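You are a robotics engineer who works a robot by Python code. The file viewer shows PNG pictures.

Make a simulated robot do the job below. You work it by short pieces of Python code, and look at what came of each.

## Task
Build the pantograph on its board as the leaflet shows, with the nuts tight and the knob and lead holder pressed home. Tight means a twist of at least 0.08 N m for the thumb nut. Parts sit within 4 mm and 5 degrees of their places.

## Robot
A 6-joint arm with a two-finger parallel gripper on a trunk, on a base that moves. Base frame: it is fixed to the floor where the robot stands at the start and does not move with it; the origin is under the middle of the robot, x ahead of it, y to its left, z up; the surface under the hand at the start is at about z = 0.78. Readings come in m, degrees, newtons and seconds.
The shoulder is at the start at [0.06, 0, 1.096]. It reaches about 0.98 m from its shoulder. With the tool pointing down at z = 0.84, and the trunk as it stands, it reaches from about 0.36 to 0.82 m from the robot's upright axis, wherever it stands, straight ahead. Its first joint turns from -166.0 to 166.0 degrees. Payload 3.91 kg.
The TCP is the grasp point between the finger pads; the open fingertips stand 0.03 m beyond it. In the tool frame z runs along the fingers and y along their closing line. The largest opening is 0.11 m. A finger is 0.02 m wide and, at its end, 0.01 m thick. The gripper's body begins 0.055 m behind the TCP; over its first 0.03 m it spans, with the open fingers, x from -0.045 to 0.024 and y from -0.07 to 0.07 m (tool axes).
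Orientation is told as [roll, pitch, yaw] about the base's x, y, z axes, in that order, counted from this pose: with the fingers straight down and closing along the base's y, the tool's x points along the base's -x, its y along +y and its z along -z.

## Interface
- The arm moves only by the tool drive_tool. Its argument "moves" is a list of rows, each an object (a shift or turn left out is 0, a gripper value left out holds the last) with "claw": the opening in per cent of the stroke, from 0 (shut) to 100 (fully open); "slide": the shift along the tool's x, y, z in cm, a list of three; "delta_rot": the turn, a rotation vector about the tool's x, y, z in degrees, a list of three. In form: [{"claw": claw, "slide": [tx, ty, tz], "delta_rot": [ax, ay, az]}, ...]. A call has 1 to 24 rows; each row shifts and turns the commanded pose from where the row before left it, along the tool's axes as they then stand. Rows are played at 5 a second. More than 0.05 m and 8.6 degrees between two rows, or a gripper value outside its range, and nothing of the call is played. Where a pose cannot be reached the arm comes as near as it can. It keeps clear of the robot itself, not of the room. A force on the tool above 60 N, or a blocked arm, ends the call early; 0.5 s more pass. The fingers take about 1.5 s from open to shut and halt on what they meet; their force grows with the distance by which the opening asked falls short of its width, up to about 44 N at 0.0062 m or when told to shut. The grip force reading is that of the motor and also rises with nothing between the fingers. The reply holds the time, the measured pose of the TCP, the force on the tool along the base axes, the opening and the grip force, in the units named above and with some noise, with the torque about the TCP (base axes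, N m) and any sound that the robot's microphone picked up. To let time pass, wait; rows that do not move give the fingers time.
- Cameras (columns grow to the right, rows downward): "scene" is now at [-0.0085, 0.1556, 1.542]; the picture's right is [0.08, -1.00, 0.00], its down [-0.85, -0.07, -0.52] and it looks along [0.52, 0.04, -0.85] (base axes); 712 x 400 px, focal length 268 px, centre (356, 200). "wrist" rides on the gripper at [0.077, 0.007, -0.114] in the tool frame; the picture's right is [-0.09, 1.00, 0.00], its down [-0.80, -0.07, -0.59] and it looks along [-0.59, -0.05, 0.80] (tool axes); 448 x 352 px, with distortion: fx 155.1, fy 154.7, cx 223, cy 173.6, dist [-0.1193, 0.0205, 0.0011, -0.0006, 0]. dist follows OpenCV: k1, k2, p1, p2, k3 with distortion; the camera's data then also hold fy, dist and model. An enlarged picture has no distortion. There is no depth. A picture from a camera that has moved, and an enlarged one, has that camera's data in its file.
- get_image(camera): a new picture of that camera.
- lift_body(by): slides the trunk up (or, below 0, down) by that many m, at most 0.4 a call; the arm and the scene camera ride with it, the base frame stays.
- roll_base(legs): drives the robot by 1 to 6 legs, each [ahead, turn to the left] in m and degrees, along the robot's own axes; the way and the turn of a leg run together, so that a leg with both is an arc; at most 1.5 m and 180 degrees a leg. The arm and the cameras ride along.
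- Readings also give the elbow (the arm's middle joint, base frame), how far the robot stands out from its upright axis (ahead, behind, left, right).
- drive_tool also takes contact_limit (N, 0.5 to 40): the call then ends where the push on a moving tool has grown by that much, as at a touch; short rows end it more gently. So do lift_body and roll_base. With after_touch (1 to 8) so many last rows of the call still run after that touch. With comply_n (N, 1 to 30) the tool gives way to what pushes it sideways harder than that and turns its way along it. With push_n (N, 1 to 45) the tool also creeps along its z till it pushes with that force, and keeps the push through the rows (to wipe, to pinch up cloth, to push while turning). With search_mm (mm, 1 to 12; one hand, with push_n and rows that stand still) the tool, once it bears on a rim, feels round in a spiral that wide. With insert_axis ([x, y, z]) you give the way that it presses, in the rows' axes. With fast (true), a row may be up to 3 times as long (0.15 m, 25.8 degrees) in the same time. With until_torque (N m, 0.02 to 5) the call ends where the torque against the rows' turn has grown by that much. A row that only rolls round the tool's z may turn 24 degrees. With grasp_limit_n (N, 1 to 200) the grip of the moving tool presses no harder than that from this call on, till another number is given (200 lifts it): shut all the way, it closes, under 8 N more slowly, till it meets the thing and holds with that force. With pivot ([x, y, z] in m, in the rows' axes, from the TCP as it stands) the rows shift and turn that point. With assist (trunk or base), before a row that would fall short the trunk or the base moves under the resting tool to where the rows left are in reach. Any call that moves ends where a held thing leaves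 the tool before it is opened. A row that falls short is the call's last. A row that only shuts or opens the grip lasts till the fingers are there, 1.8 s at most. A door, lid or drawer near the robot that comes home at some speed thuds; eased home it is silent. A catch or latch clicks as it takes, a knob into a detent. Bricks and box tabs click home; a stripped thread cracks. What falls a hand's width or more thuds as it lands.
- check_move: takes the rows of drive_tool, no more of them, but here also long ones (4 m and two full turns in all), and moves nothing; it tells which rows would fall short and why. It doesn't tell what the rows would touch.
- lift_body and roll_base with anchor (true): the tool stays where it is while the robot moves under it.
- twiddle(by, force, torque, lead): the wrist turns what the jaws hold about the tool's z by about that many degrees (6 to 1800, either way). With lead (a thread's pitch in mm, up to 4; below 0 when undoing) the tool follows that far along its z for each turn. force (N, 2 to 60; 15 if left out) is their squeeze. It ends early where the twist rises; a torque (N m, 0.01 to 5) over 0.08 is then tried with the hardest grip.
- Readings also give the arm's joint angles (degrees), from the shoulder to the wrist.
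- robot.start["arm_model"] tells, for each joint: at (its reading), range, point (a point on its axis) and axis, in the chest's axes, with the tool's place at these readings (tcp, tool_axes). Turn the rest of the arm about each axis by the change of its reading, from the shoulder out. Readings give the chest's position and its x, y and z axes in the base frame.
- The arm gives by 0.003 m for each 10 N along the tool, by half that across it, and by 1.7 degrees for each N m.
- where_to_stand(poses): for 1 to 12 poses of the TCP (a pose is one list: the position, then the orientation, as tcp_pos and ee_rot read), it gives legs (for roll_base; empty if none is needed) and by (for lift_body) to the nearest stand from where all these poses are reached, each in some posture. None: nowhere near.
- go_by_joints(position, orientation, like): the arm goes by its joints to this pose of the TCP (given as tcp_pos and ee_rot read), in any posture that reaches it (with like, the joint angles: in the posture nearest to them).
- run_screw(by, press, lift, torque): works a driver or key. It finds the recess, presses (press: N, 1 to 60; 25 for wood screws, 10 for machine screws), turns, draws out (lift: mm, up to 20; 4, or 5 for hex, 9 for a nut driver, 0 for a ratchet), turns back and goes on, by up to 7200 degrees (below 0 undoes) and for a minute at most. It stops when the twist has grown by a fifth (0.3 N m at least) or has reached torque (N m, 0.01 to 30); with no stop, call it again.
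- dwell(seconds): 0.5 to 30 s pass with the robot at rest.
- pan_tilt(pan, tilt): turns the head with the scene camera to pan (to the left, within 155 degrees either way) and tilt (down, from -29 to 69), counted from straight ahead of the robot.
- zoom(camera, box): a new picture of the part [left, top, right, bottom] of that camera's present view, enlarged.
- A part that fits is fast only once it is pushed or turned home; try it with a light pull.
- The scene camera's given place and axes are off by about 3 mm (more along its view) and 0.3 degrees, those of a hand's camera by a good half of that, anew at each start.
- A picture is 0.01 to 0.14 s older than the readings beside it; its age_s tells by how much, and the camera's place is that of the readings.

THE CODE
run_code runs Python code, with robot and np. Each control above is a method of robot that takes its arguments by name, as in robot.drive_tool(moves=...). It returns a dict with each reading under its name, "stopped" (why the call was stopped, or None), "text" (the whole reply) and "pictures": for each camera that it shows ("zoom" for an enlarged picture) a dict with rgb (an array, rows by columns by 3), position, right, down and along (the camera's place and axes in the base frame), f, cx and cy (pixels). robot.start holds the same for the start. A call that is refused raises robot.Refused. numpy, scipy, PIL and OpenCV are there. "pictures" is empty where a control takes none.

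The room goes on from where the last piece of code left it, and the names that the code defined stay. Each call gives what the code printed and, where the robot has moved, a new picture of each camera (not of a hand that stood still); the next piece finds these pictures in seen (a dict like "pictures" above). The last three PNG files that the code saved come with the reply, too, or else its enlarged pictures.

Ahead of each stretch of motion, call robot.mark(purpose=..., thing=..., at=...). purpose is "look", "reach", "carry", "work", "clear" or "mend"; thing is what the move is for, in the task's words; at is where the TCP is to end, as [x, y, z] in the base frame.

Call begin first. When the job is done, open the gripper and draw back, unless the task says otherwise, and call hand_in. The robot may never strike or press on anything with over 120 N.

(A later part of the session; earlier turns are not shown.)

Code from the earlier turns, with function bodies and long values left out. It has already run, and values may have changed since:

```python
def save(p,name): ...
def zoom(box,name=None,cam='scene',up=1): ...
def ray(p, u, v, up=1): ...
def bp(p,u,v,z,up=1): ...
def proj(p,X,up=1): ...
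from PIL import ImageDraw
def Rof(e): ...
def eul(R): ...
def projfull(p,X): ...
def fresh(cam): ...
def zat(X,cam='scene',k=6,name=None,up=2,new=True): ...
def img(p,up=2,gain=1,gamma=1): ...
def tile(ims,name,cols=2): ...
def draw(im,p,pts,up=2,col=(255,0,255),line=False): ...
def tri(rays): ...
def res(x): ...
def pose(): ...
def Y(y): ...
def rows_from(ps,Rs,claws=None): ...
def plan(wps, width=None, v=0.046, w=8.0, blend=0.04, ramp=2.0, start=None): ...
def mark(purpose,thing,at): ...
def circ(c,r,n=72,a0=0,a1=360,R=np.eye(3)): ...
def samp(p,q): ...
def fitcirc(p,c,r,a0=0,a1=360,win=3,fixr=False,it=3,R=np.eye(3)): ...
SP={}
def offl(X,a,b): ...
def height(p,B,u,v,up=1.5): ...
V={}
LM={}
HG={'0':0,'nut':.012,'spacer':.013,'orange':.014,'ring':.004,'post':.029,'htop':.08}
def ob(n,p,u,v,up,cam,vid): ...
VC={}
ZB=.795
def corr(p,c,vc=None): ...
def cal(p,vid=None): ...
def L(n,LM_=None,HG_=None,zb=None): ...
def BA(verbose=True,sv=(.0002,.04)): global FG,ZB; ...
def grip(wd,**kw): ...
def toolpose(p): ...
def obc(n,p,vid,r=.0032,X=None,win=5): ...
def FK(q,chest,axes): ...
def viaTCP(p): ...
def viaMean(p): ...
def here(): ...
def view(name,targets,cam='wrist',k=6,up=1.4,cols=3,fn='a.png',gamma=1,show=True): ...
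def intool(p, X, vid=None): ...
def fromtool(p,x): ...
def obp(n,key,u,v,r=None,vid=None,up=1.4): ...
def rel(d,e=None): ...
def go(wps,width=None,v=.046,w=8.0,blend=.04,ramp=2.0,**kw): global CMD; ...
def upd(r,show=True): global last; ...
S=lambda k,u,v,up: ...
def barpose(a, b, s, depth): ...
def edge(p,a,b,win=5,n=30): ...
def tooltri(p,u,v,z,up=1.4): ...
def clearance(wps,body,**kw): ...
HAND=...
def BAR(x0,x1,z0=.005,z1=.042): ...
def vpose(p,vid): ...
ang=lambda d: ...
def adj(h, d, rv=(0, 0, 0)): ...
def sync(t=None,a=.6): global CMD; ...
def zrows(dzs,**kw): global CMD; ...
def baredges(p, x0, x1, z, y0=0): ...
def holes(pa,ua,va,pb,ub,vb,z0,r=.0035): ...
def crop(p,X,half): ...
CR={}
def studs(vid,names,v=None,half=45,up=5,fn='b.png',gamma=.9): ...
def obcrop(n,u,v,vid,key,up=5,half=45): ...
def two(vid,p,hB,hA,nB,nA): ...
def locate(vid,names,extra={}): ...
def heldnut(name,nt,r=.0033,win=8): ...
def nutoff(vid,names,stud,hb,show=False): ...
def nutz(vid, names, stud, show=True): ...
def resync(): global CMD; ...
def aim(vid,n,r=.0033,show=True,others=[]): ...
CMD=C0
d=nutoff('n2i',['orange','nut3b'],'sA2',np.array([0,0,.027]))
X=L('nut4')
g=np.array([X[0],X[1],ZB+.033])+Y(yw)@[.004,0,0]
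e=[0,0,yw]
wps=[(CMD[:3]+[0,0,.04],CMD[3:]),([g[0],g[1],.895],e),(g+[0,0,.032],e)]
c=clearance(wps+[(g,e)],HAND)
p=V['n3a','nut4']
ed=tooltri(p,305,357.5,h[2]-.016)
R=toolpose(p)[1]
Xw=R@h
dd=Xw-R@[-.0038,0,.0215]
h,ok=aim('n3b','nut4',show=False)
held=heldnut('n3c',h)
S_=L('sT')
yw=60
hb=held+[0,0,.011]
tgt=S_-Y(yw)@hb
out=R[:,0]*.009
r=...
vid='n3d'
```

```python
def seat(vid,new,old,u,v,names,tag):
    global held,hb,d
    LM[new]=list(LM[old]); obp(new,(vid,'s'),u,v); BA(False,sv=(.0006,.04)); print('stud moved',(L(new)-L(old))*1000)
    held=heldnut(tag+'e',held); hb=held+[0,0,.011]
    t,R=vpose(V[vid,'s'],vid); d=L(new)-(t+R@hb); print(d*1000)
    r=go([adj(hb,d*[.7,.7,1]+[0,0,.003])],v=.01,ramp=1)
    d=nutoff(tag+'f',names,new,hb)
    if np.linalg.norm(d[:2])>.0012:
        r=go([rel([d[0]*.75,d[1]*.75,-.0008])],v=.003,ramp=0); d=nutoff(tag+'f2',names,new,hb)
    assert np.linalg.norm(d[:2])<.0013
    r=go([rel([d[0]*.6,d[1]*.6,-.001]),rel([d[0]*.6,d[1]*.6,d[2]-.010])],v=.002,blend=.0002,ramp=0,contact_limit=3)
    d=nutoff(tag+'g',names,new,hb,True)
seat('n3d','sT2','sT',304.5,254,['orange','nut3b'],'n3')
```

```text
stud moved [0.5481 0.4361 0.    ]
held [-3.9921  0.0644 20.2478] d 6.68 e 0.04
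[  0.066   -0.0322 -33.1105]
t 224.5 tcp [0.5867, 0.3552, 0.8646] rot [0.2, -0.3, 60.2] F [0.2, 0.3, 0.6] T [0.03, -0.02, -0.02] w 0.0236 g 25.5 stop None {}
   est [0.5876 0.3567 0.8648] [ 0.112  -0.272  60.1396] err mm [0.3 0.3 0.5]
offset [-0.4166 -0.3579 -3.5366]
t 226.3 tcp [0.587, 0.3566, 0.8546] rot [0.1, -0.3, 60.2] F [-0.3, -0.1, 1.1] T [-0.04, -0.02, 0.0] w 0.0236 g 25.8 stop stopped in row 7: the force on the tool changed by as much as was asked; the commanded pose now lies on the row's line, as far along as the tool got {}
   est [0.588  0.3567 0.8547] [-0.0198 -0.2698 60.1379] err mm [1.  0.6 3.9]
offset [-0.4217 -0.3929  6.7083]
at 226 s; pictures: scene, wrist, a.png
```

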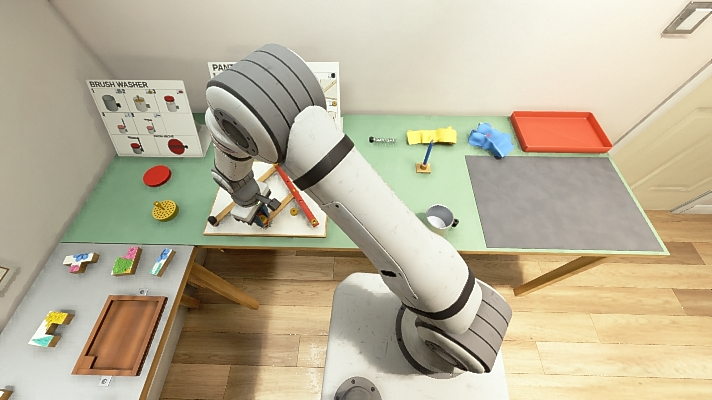

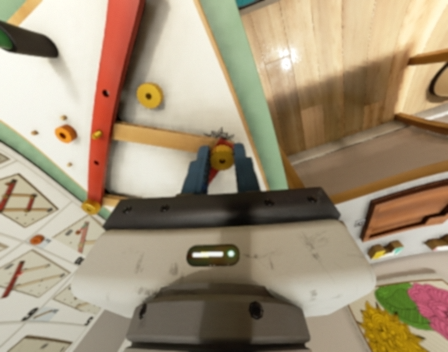

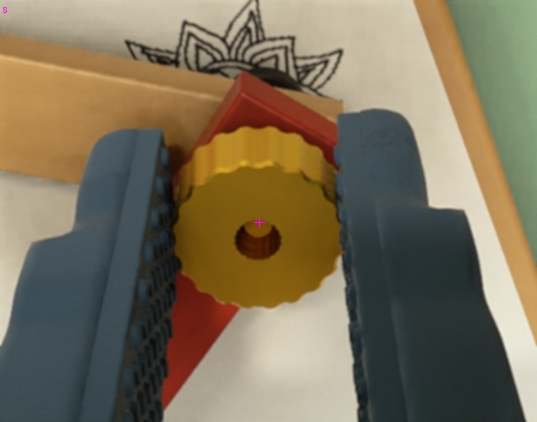

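```python
t,R=here(); sh=R@[held[0],0,0]+[d[0]*.5,d[1]*.5,.002]
mark('work','thumb nut',t+sh-[0,0,.004])
grip(.031); r=go([rel(sh)],v=.004,ramp=0)
d=nutoff('n3h',['orange','nut3b'],'sT2',np.array([0,0,.027]))
if np.linalg.norm(d[:2])>.0011:
    r=go([rel([d[0]*.7,d[1]*.7,0])],v=.004,ramp=0); d=nutoff('n3i',['orange','nut3b'],'sT2',np.array([0,0,.027]))
assert np.linalg.norm(d[:2])<.0012
r=upd(robot.twiddle(by=1800,force=15,torque=.13,lead=1.0))
t,R=here(); view('n3j',{'s':L('sT2')},k=6,up=1.2)
view('n3js',{'B':L('B')+[-.03,0,.02]},cam='scene',k=6,up=1.2,fn='b.png',cols=2)
```

```text
t 227.1 tcp [0.5864, 0.3564, 0.8543] rot [0.1, -0.3, 60.2] F [1.2, 0.3, 0.0] T [-0.02, 0.01, -0.01] w 0.0314 g 0.1 stop None {'mean force': [0.01, -0.3, 0.53]}
t 227.9 tcp [0.5892, 0.3593, 0.8575] rot [0.1, -0.2, 60.2] F [-0.8, -0.2, -0.2] T [0.01, -0.04, -0.02] w 0.0314 g 0.1 stop None {}
   est [0.5899 0.3595 0.8573] [ 0.0229 -0.177  60.1755] err mm [1.  0.1 1.1]
offset [ 0.7622  0.0682 -0.0214]
t 280.6 tcp [0.5886, 0.3623, 0.8537] rot [0.1, -0.2, 55.8] F [-0.7, 0.7, 0.0] T [0.01, 0.0, -0.01] w 0.0376 g 0.0 stop the twist at the wrist rose to the torque asked for {'mean force': [0.0, -0.06, 0.55], 'fingers rolled': 1078.0, 'strokes': 9}
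at 281 s; pictures: scene, wrist, a.png, b.png
```

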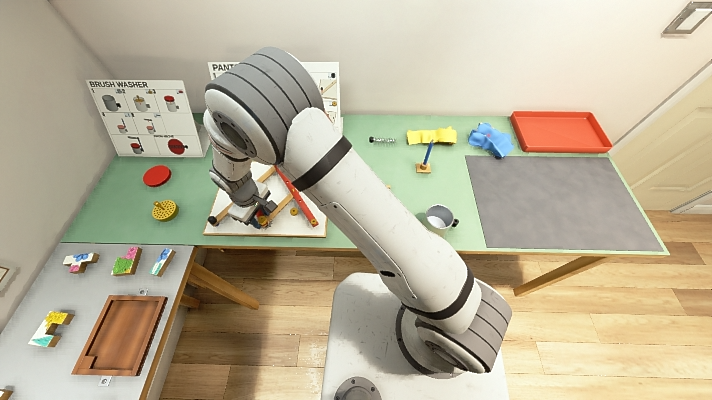

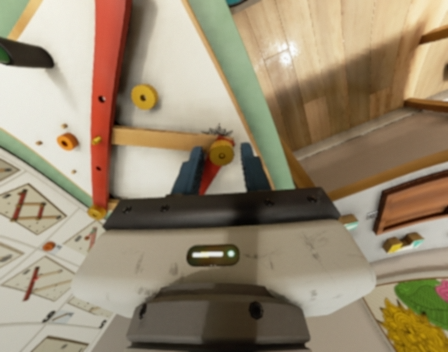

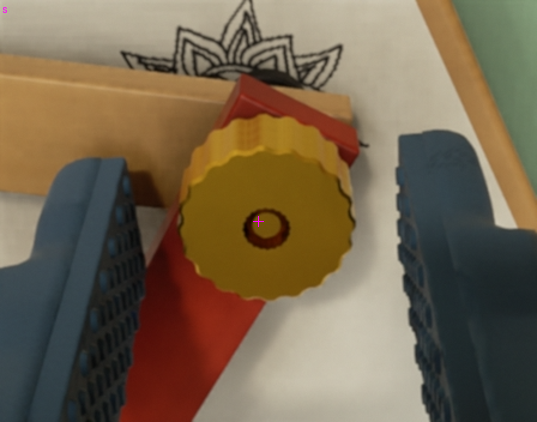

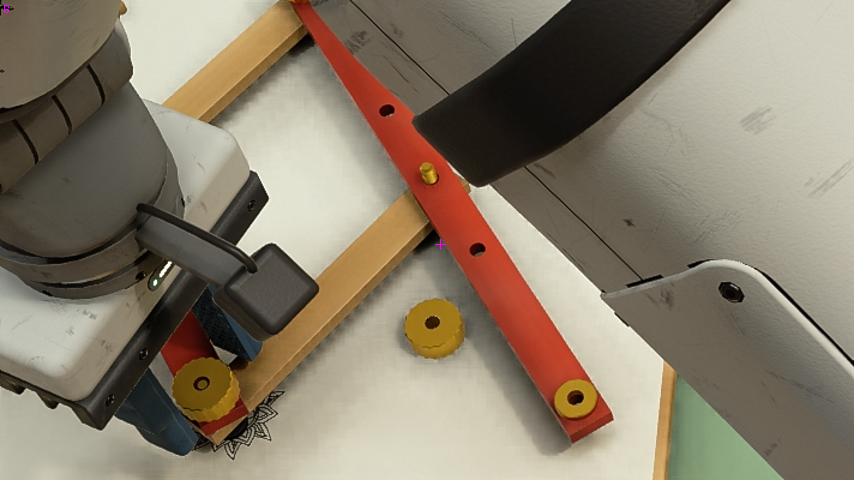

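```python
resync()
X=L('nut3b'); yw=98; g=np.array([X[0],X[1],ZB+.033]); e=[0,0,yw]
wps=[(CMD[:3]+[0,0,.035],CMD[3:]+[0,0,2]),([g[0],g[1],.888],e),(g+[0,0,.032],e)]
c=clearance(wps+[(g,e)],HAND); print(c); assert min(c[1].values())>.02
mark('reach','thumb nut',g)
r=go(wps,width=.0325,v=.03,blend=.014)
h,ok=aim('n4a','nut3b')
p=V['n4a','nut3b']
for a_,b_ in (('A','E'),('T','B')):
    SP[a_]=L(a_);SP[b_]=L(b_); print(a_,b_,[round(float(offl(fromtool(p,h+[x,y,0]),a_,b_)[1]*1000),1) for x in(-.01,.01) for y in(-.0265,.0265)])
```

```text
(9, {'rod': 0.37, 'holder': 0.057, 'leaflet': 0.21})
t 282.7 tcp [0.6168, 0.2692, 0.8569] rot [0.0, -0.1, 98.2] F [-0.4, 0.6, 0.6] T [0.02, 0.01, 0.0] w 0.0329 g 0.1 stop None {}
   est [0.6175 0.27   0.857 ] [-0.1099 -0.2584 98.1486] err mm [-0.3  0.1 -0. ]
nut3b in tool [ 0.304  -1.1582 54.0103] d 6.61 e 0.03 moved [0.9455 0.2186 0.    ]
A E [-34.8, -48.8, -15.5, -29.5]
T B [-13.1, -56.3, -24.7, -67.9]
at 283 s; pictures: scene, wrist, a.png
```

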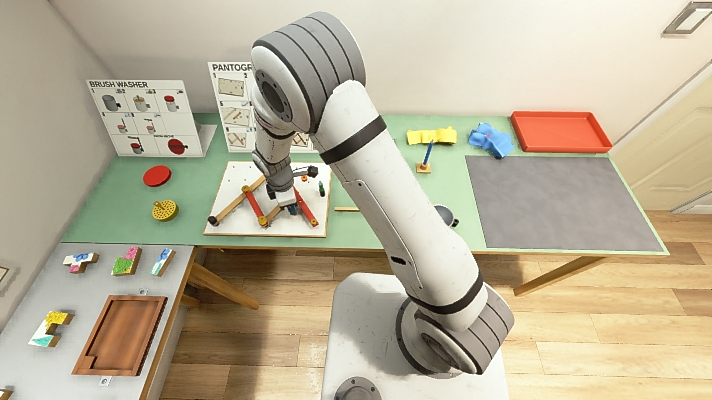

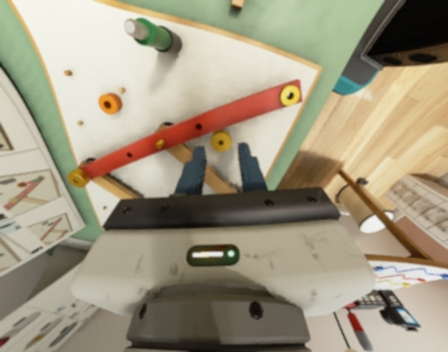

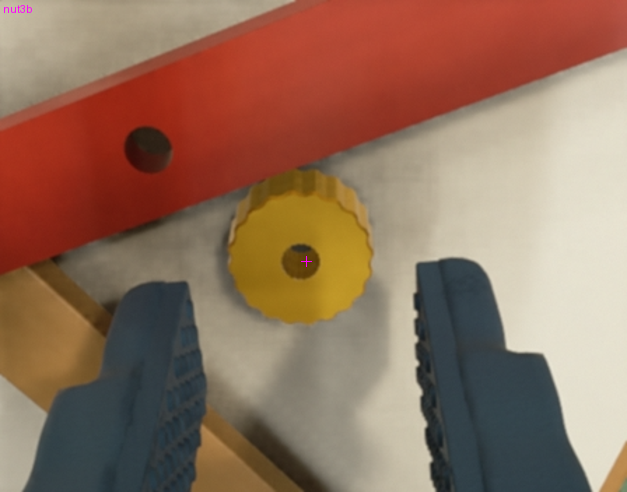

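```python
locate('n4a',['orange','nut3b']); view('n4a',{'bush':L('E')+[0,0,.03],'htop':L('htop')+[0,0,-.02],'NR':L('NR')},k=5,fn='b.png')
R=toolpose(p)[1]; dd=R@(h-[0,0,.0215])
r=go([rel(dd*[.2,.2,1])],v=.005,ramp=1,contact_limit=4); assert not r['stopped']
h,ok=aim('n4b','nut3b',show=False); assert ok and abs(h[0])<.003
locate('n4b',['orange','nut3b']); view('n4b',{'bush':L('E')+[0,0,.03],'NR':L('NR')},k=5,show=False)
r=grip(.020); held=heldnut('n4c',h); assert .021<r['width']<.026
sync(); S_=L('sB'); yw=98; hb=held+[0,0,.011]; tgt=S_-Y(yw)@hb
mark('carry','thumb nut',tgt-[0,0,.0065])
r=go([(np.r_[CMD[:2],tgt[2]+.02],CMD[3:]),(tgt+[0,0,.033],[0,0,yw])],v=.025,blend=.02)
vid='n4d'; locate(vid,['orange']); view(vid,{'s':S_,'bush':L('E')+[0,0,.03],'htop':L('htop')+[0,0,-.02]},k=6)
```

```text
t 284.7 tcp [0.6181, 0.2688, 0.8247] rot [-0.1, -0.2, 98.1] F [0.6, -0.9, -0.1] T [0.02, 0.03, 0.0] w 0.0329 g 0.1 stop None {}
   est [0.618  0.27   0.8248] [-0.137  -0.2328 98.1036] err mm [-0.1  0.1  0.3]
nut3b in tool [ 0.5434  0.2415 21.7905] d 6.67 e 0.02 moved [ 0.0259 -0.3975  0.    ]
t 285.6 tcp [0.617, 0.2686, 0.8242] rot [-0.1, -0.2, 98.1] F [0.4, -0.1, 0.5] T [0.0, -0.02, -0.02] w 0.0224 g 17.1 stop None {'mean force': [0.02, -0.01, 0.38]}
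held [-0.5435  0.0605 21.7974] d 6.72 e 0.03
t 287.4 tcp [0.6815, 0.2622, 0.8964] rot [0.0, -0.1, 98.2] F [0.3, -0.7, -0.6] T [-0.01, -0.01, 0.02] w 0.0224 g 17.4 stop None {}
   est [0.6827 0.2618 0.8969] [-0.0564 -0.2294 98.1162] err mm [0.6 0.5 1.1]
at 287 s; pictures: scene, wrist, b.png, a.png
```

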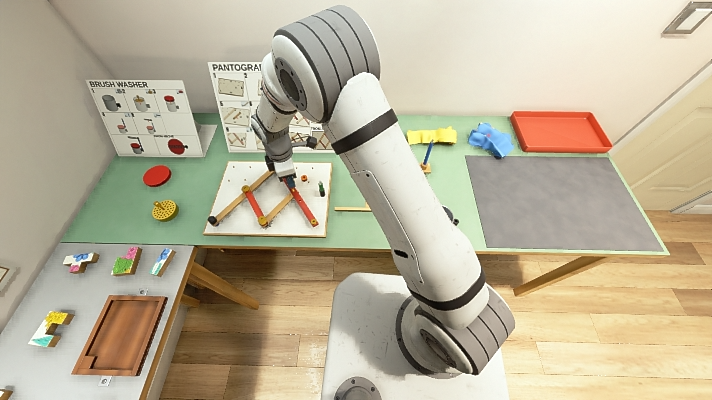

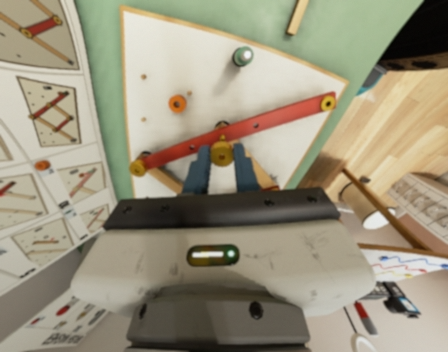

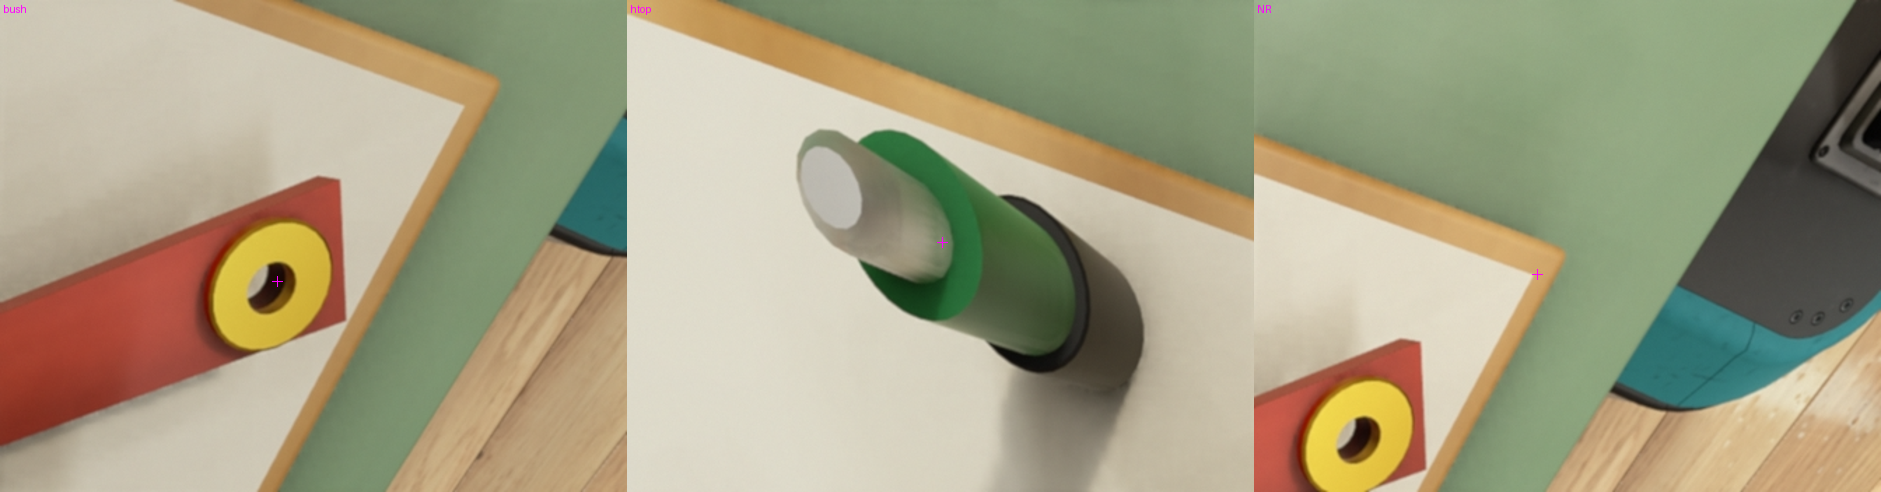

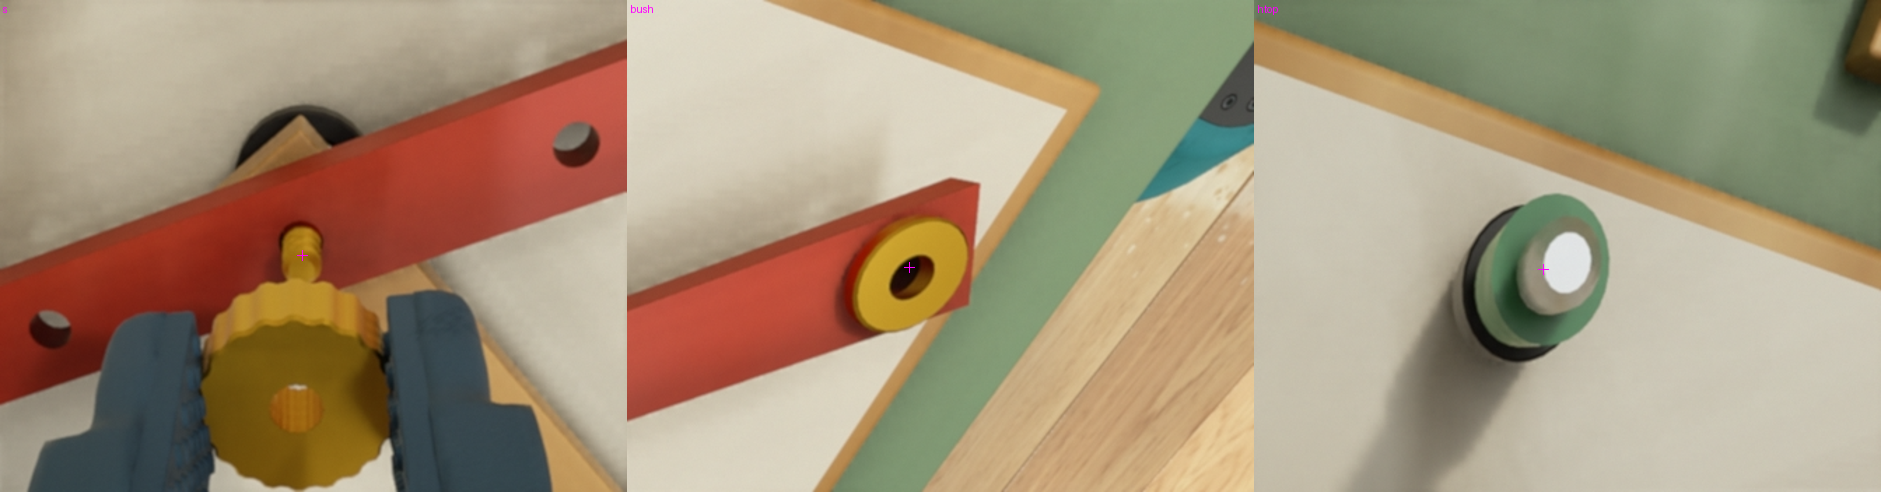

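```python
HG['bush']=.030; LM['bush']=[*L('E')[:2],'bush']
obp('NR',('n4a','bush'),464.5,105.5); obp('htop',('n4a','htop'),831.5,187,.0025); obp('bush',('n4a','bush'),271.5,288,.0037)
obc('bush',V['n4b','bush'],'n4b',r=.0037,win=10)
obp('NR',(vid,'bush'),1067,109); obp('htop',(vid,'htop'),1567,263,.0025)
BA(False,sv=(.0006,.04))
print(VC[vid]*1000,VC['n4a']*1000,HG['bush'],(L('bush')-L('E'))*1000,(bp(cal(V[vid,'bush'],vid),912,277,L('bush')[2],1.4) if 0 else bp(cal(V[vid,'bush'],vid),912-627,277,L('bush')[2],1.4)-L('bush'))*1000,(bp(cal(V[vid,'s'],vid),302,270,L('sB')[2],1.4)-L('sB'))*1000,(L('sB')-L('B'))*1000)
V[vid,'sB']=V[vid,'s']; studs(vid,['sB'],v=vid,half=50,up=5)
```

```text
htop [0.6691 0.1729 0.8717] d 5.06 e 0.03
bush [0.5587 0.2098 0.822 ] d 7.12 e 0.03
bush [0.5577 0.2094 0.822 ] d 7.07 e 0.02
htop [0.6677 0.1735 0.8717] d 5.08 e 0.01
[ 0.1984 -0.5105 -0.3952 -0.0328 -0.1564 -0.0791] [-0.7793 -0.0303 -0.2903 -0.1827  0.2388  0.4692] 0.032360985961861315 [ 0.7891  0.6143 32.361 ] [ 0.1455 -0.117   0.    ] [0.2402 1.6506 0.    ] [ 0.2528 -0.7892 37.9805]
at 287 s; pictures: b.png
```

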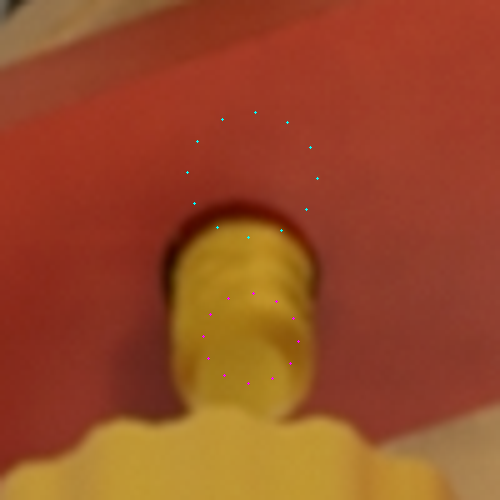

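```python
RAD={'orange':.0045,'bush':.0035,'htop':.0025}
def locate(vid,names):
    view(vid,{n:L(n) for n in names},k=5,show=False)
    for n in names:
        r0=RAD.get(n.rstrip('0123456789'),.0033); q=cal(V[vid,n]); X,r_,e_=fitcirc(q,L(n),r0,win=7)
        if e_<.1 and abs(r_-r0)<.0003: ob(n,V[vid,n],*proj(q,X),1,'wrist',vid)
        else: print('bad',n,X,r_,e_)
obp('bush',(vid,'bush'),912,277,.0035)
q=CR['sB']; p=V[vid,'s']; u,v=(241/5+p['cx']-q['cx'])*1.4,(383/5+p['cy']-q['cy'])*1.4; print(u,v)
seat('n4d','sB2','sB',u,v,['orange','bush'],'n4')
```

```text
bush [0.5585 0.21   0.8244] d 6.91 e 0.01
301.28 272.43999999999994
stud moved [0.3081 2.0453 0.    ]
held [-0.4228  0.0726 21.7968] d 6.64 e 0.07
[ -0.4712   2.0807 -33.6595]
t 288.7 tcp [0.6835, 0.2622, 0.8646] rot [0.1, 0.2, 98.2] F [0.2, -0.9, -0.4] T [-0.02, -0.03, -0.02] w 0.0224 g 16.9 stop None {}
   est [0.6836 0.2631 0.8647] [-0.0276  0.1988 98.161 ] err mm [ 1.9  0.3 -0.5]
offset [-0.624   1.0041 -2.178 ]
t 290.8 tcp [0.6823, 0.2626, 0.8566] rot [0.1, 0.2, 98.2] F [0.5, -0.1, 1.0] T [0.0, -0.03, 0.02] w 0.0224 g 16.9 stop stopped in row 7: the force on the tool changed by as much as was asked; the commanded pose now lies on the row's line, as far along as the tool got {}
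   est [0.682 0.263 0.857] [-0.0132  0.2485 98.1725] err mm [ 0.6 -0.4  4. ]
offset [-0.1687  0.3913  6.5905]
at 291 s; pictures: scene, wrist, a.png
```

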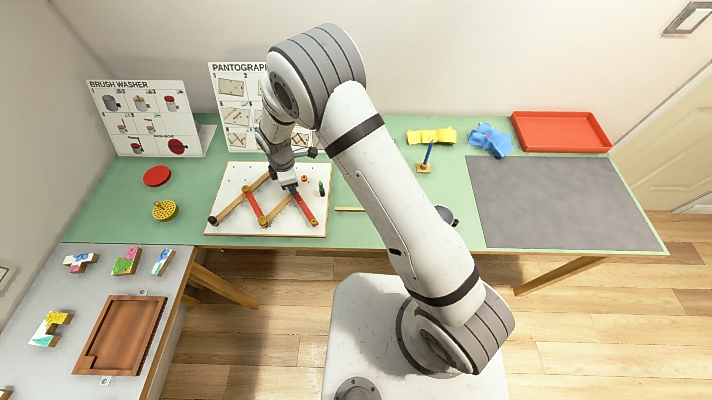

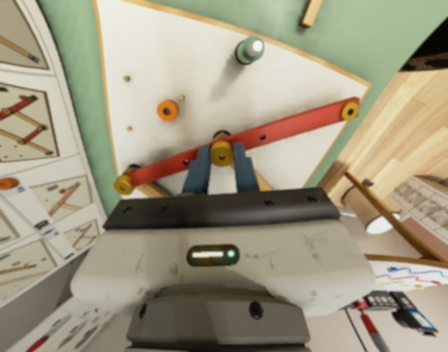

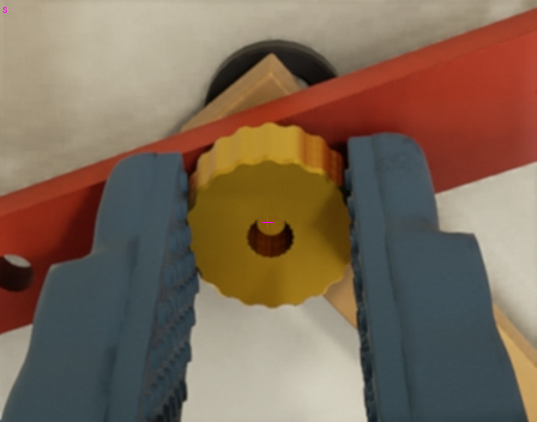

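```python
mark('work','thumb nut',here()[0]-[0,0,.003])
r=upd(robot.twiddle(by=1800,force=15,torque=.13,lead=1.0))
t,R=here(); view('n4j',{'s':L('sB2'),'htop':L('htop')+[0,0,-.03]},k=5,up=1.2)
view('n4js',{'B':L('B')+[-.03,-.02,.02]},cam='scene',k=6,up=1.2,fn='b.png',cols=2)
```

```text
t 337.1 tcp [0.6807, 0.2624, 0.852] rot [-0.7, -0.5, -33.1] F [-0.2, -0.1, -0.1] T [-0.02, 0.0, 0.03] w 0.0358 g 0.1 stop the twist at the wrist rose to the torque asked for {'mean force': [-0.17, 0.16, 0.39], 'fingers rolled': 1088.0, 'strokes': 8}
at 337 s; pictures: scene, wrist, a.png, b.png
```

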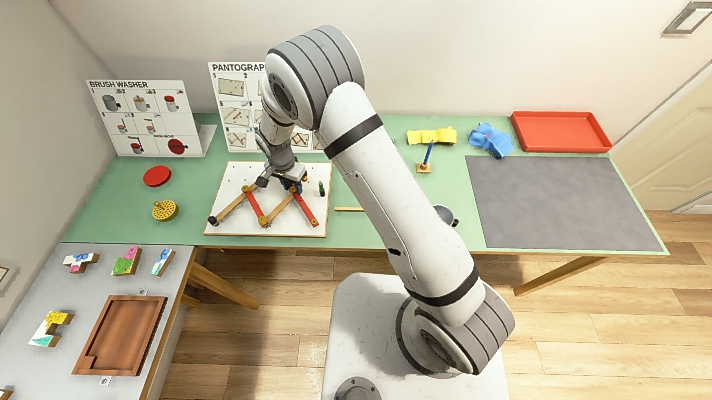

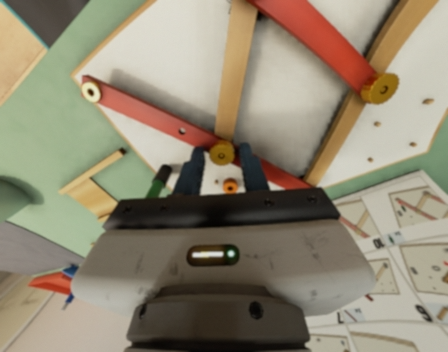

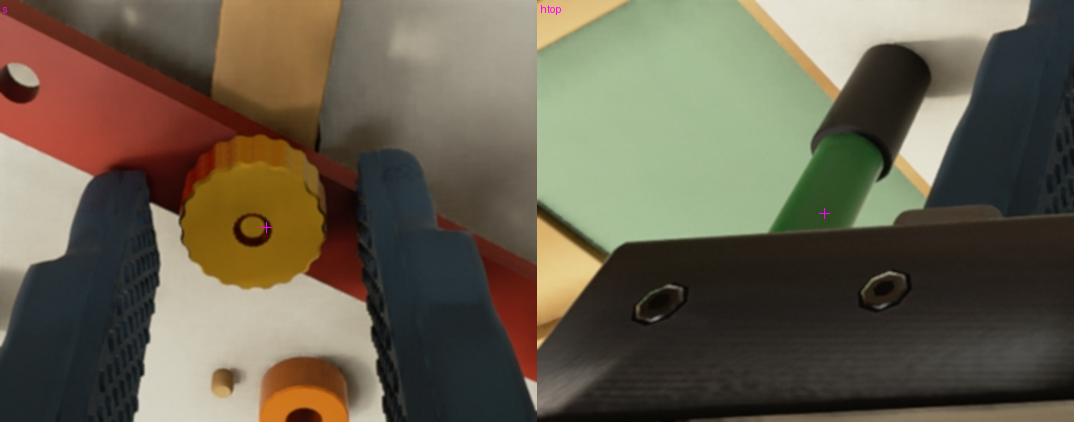

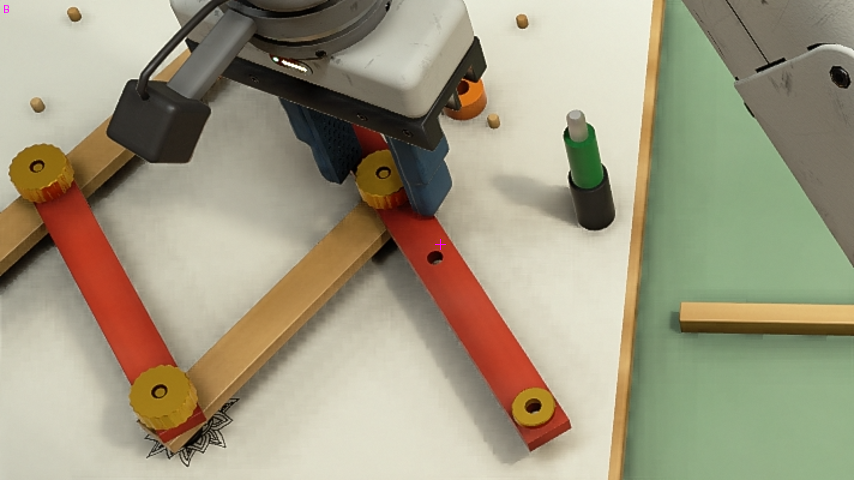

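```python
q1=cal(V['n4a','htop'],'n4a'); q2=cal(V['n4d','htop'],'n4d'); Ht=L('htop'); print(Ht)
G,er=tri([ray(q1,913-627,225,1.4),ray(q2,1550-1254,269,1.4)]); print('green top',G,er)
G2,rr,e_=fitcirc(q2,G,.007); print(G2,rr,e_)
Sd,er=tri([ray(q1,1026-627,284,1.4),ray(q2,1524.5-1254,283,1.4)]); print('stand top',Sd,er)
resync(); yw=-40; e=[0,0,yw]; g=np.array([G2[0],G2[1],ZB+.070])
wps=[(np.r_[CMD[:2],.922],[0,0,-34]),([g[0],g[1],.925],e),(g+[0,0,.022],e)]
mark('reach','lead holder',g)
r=go(wps,v=.03,blend=.02)
view('h2',{'htop':Ht-[0,0,.02]},k=4)
```

```text
[0.668  0.173  0.8719]
green top [0.6681 0.1726 0.8564] [0.08, 0.08]
[0.668  0.173  0.8564] 0.0070265019200802395 0.02217548088096377
stand top [0.6679 0.1725 0.8241] [0.04, 0.04]
t 339.3 tcp [0.6673, 0.1755, 0.8849] rot [-0.2, -0.3, -39.8] F [-0.2, 0.7, 0.2] T [0.0, 0.0, 0.04] w 0.0358 g 0.1 stop None {}
   est [0.6683 0.1748 0.8846] [ -0.3398  -0.2194 -39.9396] err mm [0.3 1.8 0.5]
at 339 s; pictures: scene, wrist, a.png
```

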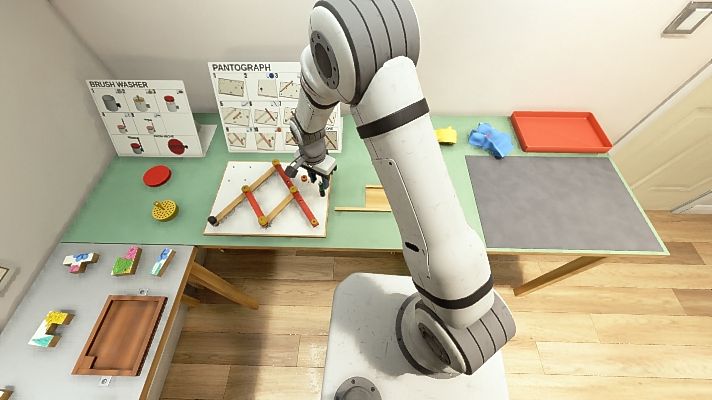

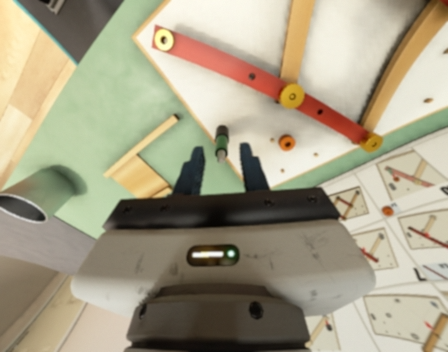

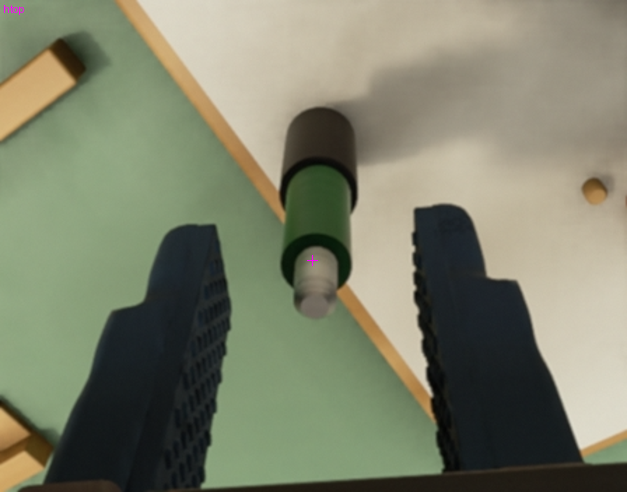

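```python
vid='h2'; obp('htop',(vid,'htop'),314.5,305.5); LM['bush2']=list(LM['bush']); 
view(vid,{'bush2':L('bush')+[-.01,-.01,0]},k=5,fn='b.png'); obc('bush2',V[vid,'bush2'],vid,r=.0035,win=14); locate(vid,['orange']); BA(False,sv=(.0006,.04))
print((L('bush2')-L('E'))*1000)
t,R=vpose(V[vid,'htop'],vid); d=g-t; print(d*1000)
r=go([adj(np.array([0,0,.02]),d*[.8,.8,1],np.degrees(np.cross(R[:,2],[0,0,-1.]))*.5)],width=.026,v=.008,ramp=1)
vid='h3'; locate(vid,['orange','bush2']); BA(False,sv=(.0006,.04)); t,R=vpose(V[vid,'orange'],vid); ht=R.T@(L('htop')-t); print('top in tool',ht*1000,eul(R))
assert np.linalg.norm(ht[:2])<.002
r=grip(.006); view('h4',{'htop':Ht-[0,0,.03]},k=4)
```

```text
bush2 [0.5582 0.2098 0.8242] d 6.96 e 0.03
[ 0.0929 -0.5009 32.0643]
[ -0.5597  -0.6712 -23.1302]
t 340.3 tcp [0.6664, 0.1724, 0.8609] rot [0.0, 0.2, -40.0] F [0.5, 0.2, 0.0] T [0.01, -0.01, -0.01] w 0.0255 g 0.0 stop None {}
   est [0.6676 0.1722 0.8613] [  0.0713   0.1277 -39.8056] err mm [ 0.1 -0.2  0.4]
top in tool [  0.6431   1.4529 -10.4125] [  0.0666   0.1227 -39.8255]
t 341.1 tcp [0.6669, 0.1726, 0.8608] rot [0.1, 0.2, -40.0] F [1.0, 1.3, -0.2] T [0.03, -0.02, -0.01] w 0.0128 g 32.2 stop None {'mean force': [0.37, 0.11, 0.35]}
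at 341 s; pictures: scene, wrist, b.png, a.png
```

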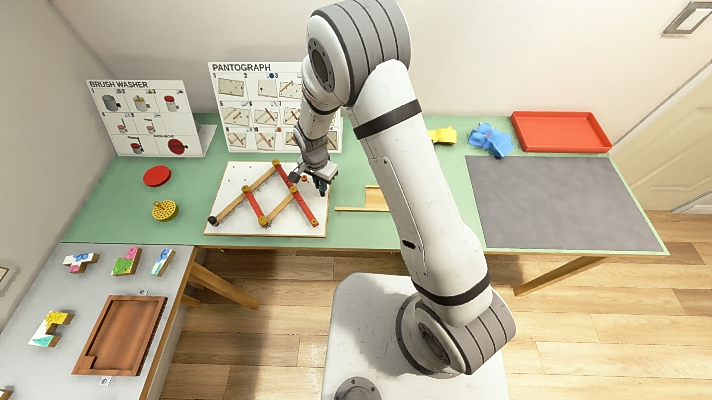

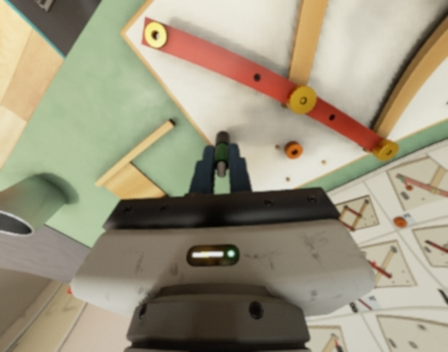

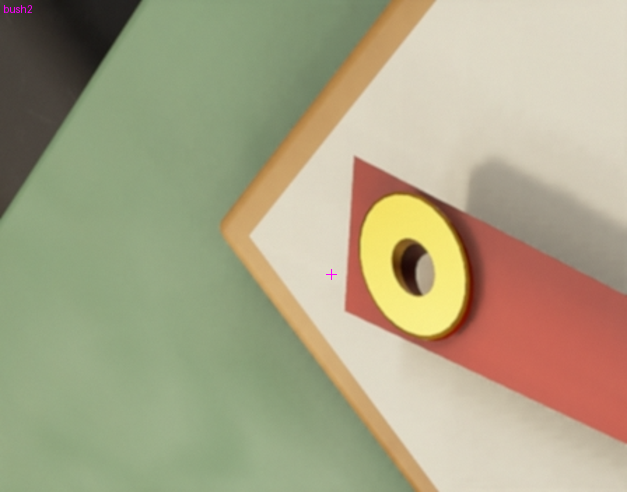

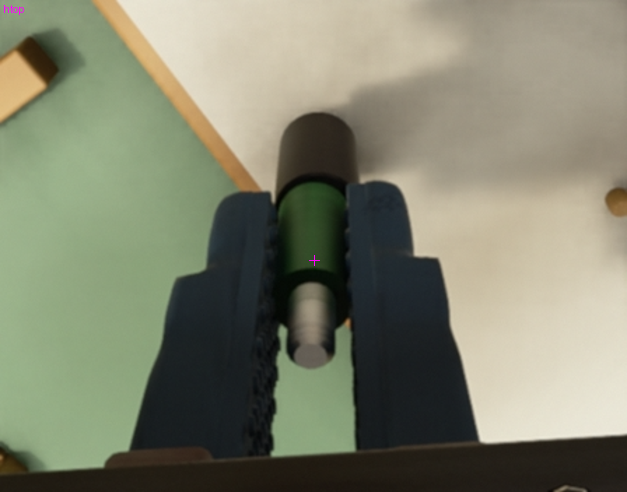

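```python
sync(); Bs=L('bush2'); hl=np.array([ht[0],0,.069]); tgt=Bs-Y(yw)@hl
mark('carry','lead holder',tgt-[0,0,.032])
r=go([rel([.0005,.0005,.038])],v=.005,ramp=1,contact_limit=5); assert not r['stopped']
r=go([rel([0,0,.014]),(tgt+[0,0,.02],[0,0,yw]),(tgt+[0,0,.006],[0,0,yw])],v=.025,blend=.008)
t,R=here(); vid='h5'; locate(vid,['orange'])
view(vid,{'tip':t+R@[0,0,.05],'top':t+R@[0,0,.01],'NR':L('NR')},k=6)
view('h5s',{'tip':Bs+[0,0,.01]},cam='scene',k=12,up=1.2,fn='b.png')
```

```text
t 343.3 tcp [0.6685, 0.1727, 0.8997] rot [0.1, 0.2, -40.0] F [0.2, -0.6, -0.2] T [0.02, 0.0, 0.0] w 0.0127 g 32.1 stop None {}
   est [0.669  0.1718 0.8995] [ -0.02     0.1005 -39.9282] err mm [ 0.4 -1.1  0.2]
t 345.3 tcp [0.5576, 0.2099, 0.8995] rot [0.1, 0.2, -40.0] F [0.0, 0.9, 0.2] T [-0.02, -0.02, -0.01] w 0.0127 g 32.4 stop None {}
   est [0.5582 0.2091 0.9   ] [ -0.0217   0.0796 -39.8836] err mm [-0.7  1.1  1.1]
bad orange [0.7411 0.2314 0.8038] 0.0053699092621786815 0.5689090252442264
at 345 s; pictures: scene, wrist, a.png, b.png
```

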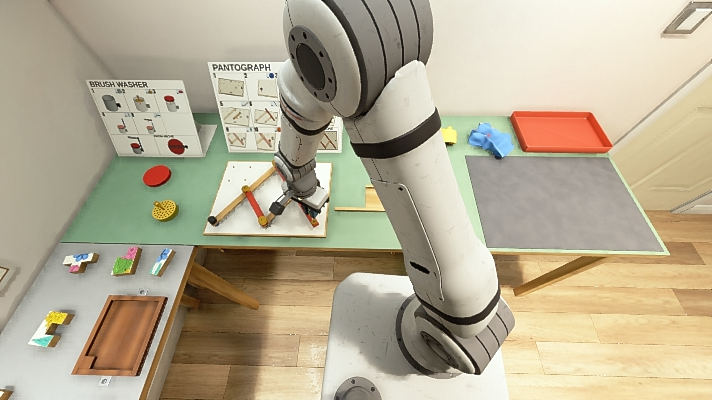

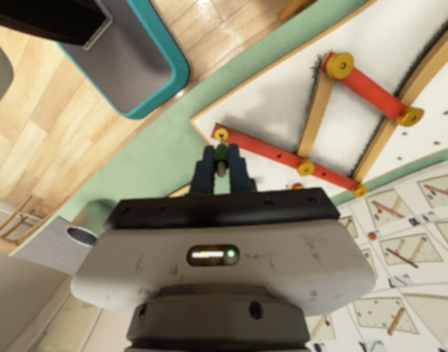

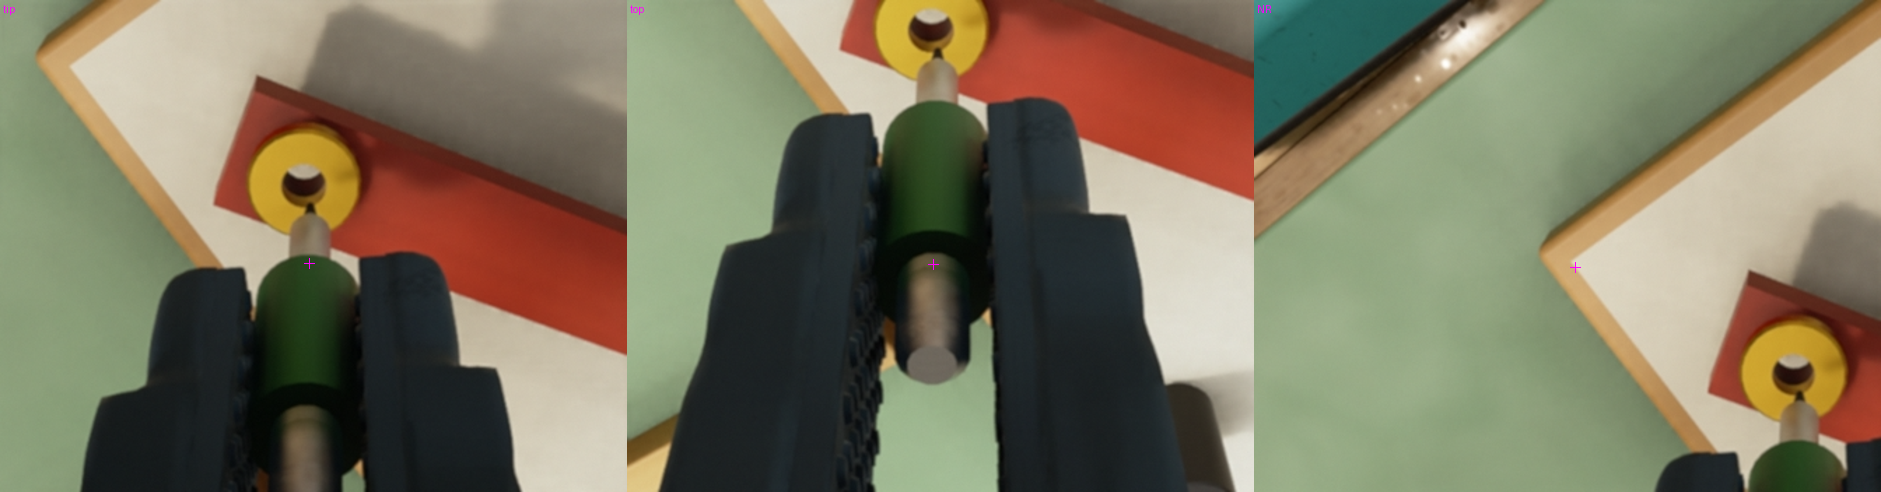

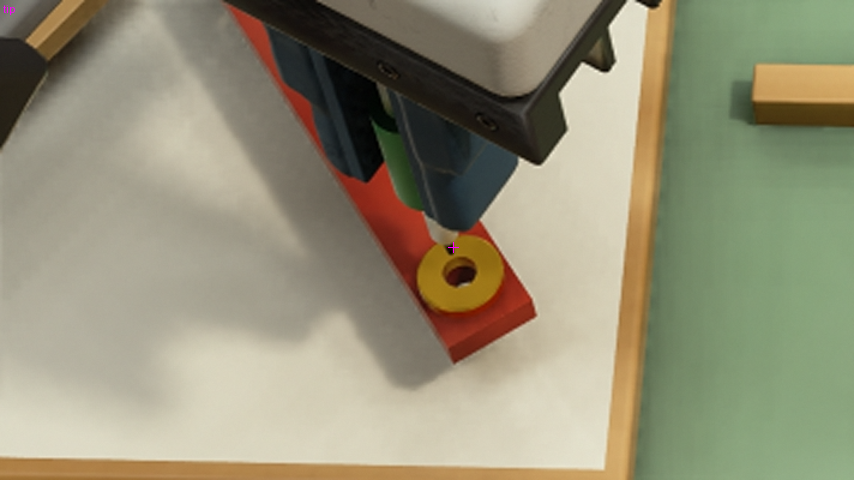

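```python
obp('bush2',(vid,'tip'),304,184,.0035); obp('NR',(vid,'tip'),69,65)
obp('bush2',('h5s','tip'),460.5,272,.0035,up=1.2); obp('NR',('h5s','tip'),604.5,469.5,up=1.2); BA(False,sv=(.0006,.04))
qw=cal(V[vid,'tip'],vid); qs=cal(V['h5s','tip'],'h5s')
tip,er=tri([ray(qw,310.5,204.5,1.4),ray(qs,451,253.5,1.2)]); bs,er2=tri([ray(qw,304,184,1.4),ray(qs,460.5,272,1.2)])
t,R=vpose(V[vid,'tip'],vid); hl=R.T@(tip-t)
print('tip',hl*1000,er,'bush-tip',(bs-tip)*1000,(L('bush2')-tip)*1000,er2)
top=tooltri(V[vid,'top'],932.5-627,364.5,-.0108); print('top',top*1000,eul(R))
```

```text
bush2 [0.5568 0.2089 0.8239] d 7.07 e 0.04
bush2 [0.5579 0.2085 0.8239] d 7.05 e 0.05
tip [ 0.5675  0.1352 69.4273] [0.03, 0.03] bush-tip [-0.7111 -0.7727 -7.7191] [-0.7424 -0.8055 -7.169 ] [0.13, 0.13]
top [  1.3822   0.2039 -10.8   ] [ -0.0156   0.0626 -39.8775]
at 345 s; pictures: none, as the robot has not moved
```

```python
d=L('bush2')-(t+R@[.0008,.0001,.0694]); z0=t[2]
mark('work','lead holder',t+d-[0,0,.032])
r=go([rel([d[0]*.8,d[1]*.8,-.004]),rel([d[0]*.8,d[1]*.8,d[2]-.0335])],v=.003,blend=.001,ramp=1,contact_limit=4)
def holderlook(vid):
    t,R=here(); view(vid,{'tip':t+R@[0,0,.045]},k=6,up=1.3)
    view(vid+'s',{'tip':Bs+[0,0,-.005],'A':L('A')+[-.03,0,.02]},cam='scene',k=11,up=1,fn='b.png'); print('down',(z0-t[2])*1000)
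holderlook('h6')
```

```text
t 349.0 tcp [0.5577, 0.2079, 0.8607] rot [0.1, 0.2, -40.0] F [1.2, 0.3, 0.8] T [-0.04, -0.02, 0.0] w 0.0127 g 31.8 stop stopped in row 15: the force on the tool changed by as much as was asked; the commanded pose now lies on the row's line, as far along as the tool got {}
   est [0.5577 0.2063 0.8602] [ -0.0113   0.0764 -39.88  ] err mm [-0.7 -0.9  2. ]
down 39.90219093769654
at 349 s; pictures: scene, wrist, a.png, b.png
```

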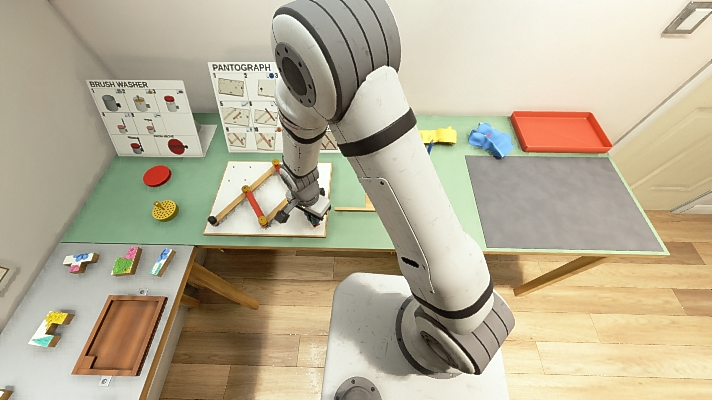

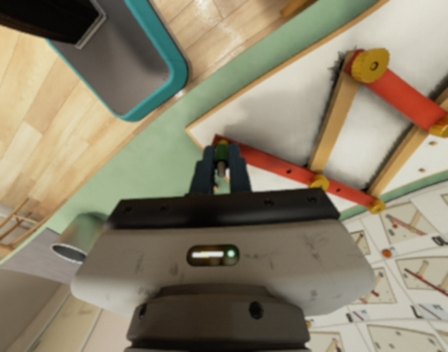

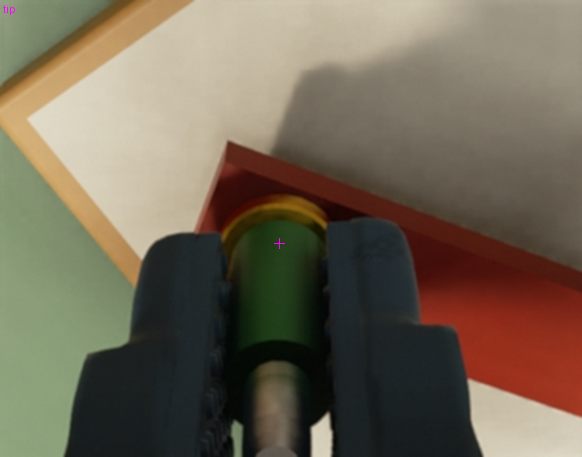

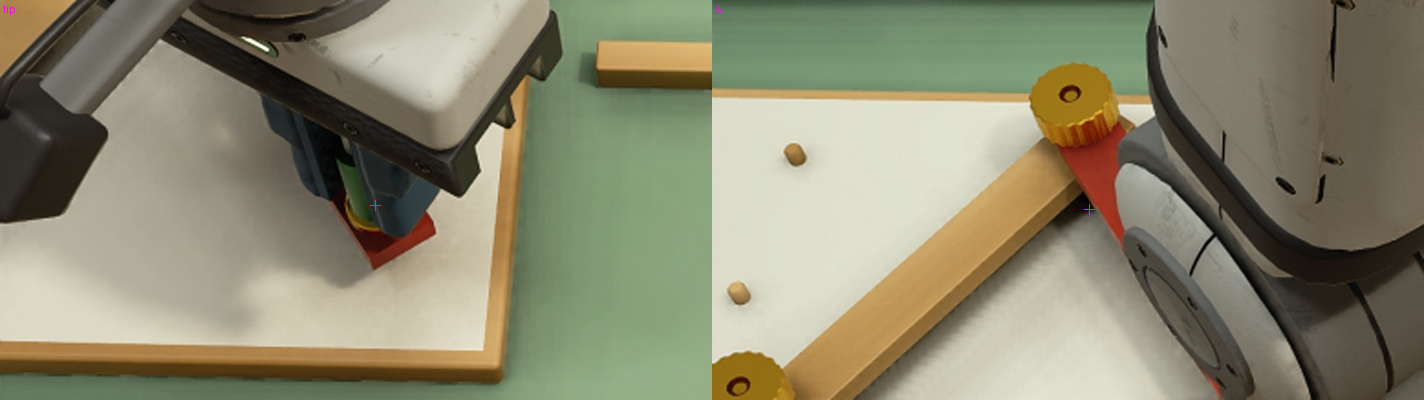

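```python
c0,er=tri([ray(qw,256,91,1.4),ray(qs,453.5,345,1.2)]); print(c0,er,c0[2]-ZB)
def gap(vid,nr,cw,cs,nrs,up=1.3):
    obp('NR',(vid,'tip'),*nr,up=up); obp('NR',(vid+'s','tip'),*nrs,up=1); BA(False,sv=(.0006,.04))
    qw=cal(V[vid,'tip'],vid); qs=cal(V[vid+'s','tip'],vid+'s')
    c1,er=tri([ray(qw,*cw,up),ray(qs,*cs,1)]); print('corner moved',(c1-c0)*1000,er)
gap('h6',(27,119),(225.5,160),(372.5,253.5),(483,351.5))
def gapfit(key,ztop=.0372):
    p=V[key]; q=cal(p); Rn=toolpose(p)[1]; out=[]
    for r0,a in ((.007,50),(.009,45)):
        X,rr,e_=fitcirc(q,fromtool(p,[.0009,.00015,ztop]),r0,a0=-a,a1=a,R=Rn,fixr=True,win=4); P_,er=tri([ray(q,*proj(q,X)),(fromtool(p,[.0009,.00015,0]),Rn[:,2])]); out.append(intool(p,P_)[2]); print(r0,intool(p,P_)*1000,er,e_)
    c=crop(q,fromtool(p,[.008,0,.037]),60); im=img(c,6,gamma=.6); d=ImageDraw.Draw(im)
    for r0,z in ((.007,out[0]),(.009,out[0])):
        for u,w in proj(c,circ(fromtool(p,[.0009,.00015,z]),r0,15,-70,70,Rn),6): d.ellipse([u-1.5,w-1.5,u+1.5,w+1.5],fill=(255,0,255))
    return im
print(fitcirc(qw,L('bush2'),.009,a0=-130,a1=-70),fitcirc(cal(V['h2','bush2'],'h2'),L('bush2'),.009))
gapfit(('h6','tip')).save('a.png')
```

```text
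[0.544  0.2122 0.8179] [0.46, 0.46] 0.026101774696519198
corner moved [ 0.0836 -1.1776 -0.2975] [1.0, 1.0]
(array([0.5586, 0.2087, 0.8236]), np.float64(0.009041265641567644), 0.04370031913176753) (array([0.5581, 0.2084, 0.8236]), np.float64(0.008535670809615165), 0.016597259768516892)
0.007 [ 0.8947  0.1995 36.385 ] [0.05, 0.05] 0.013879415073899004
0.009 [ 0.9478 -0.2518 36.4081] [0.4, 0.4] 0.15285657273127207
at 349 s; pictures: a.png
```

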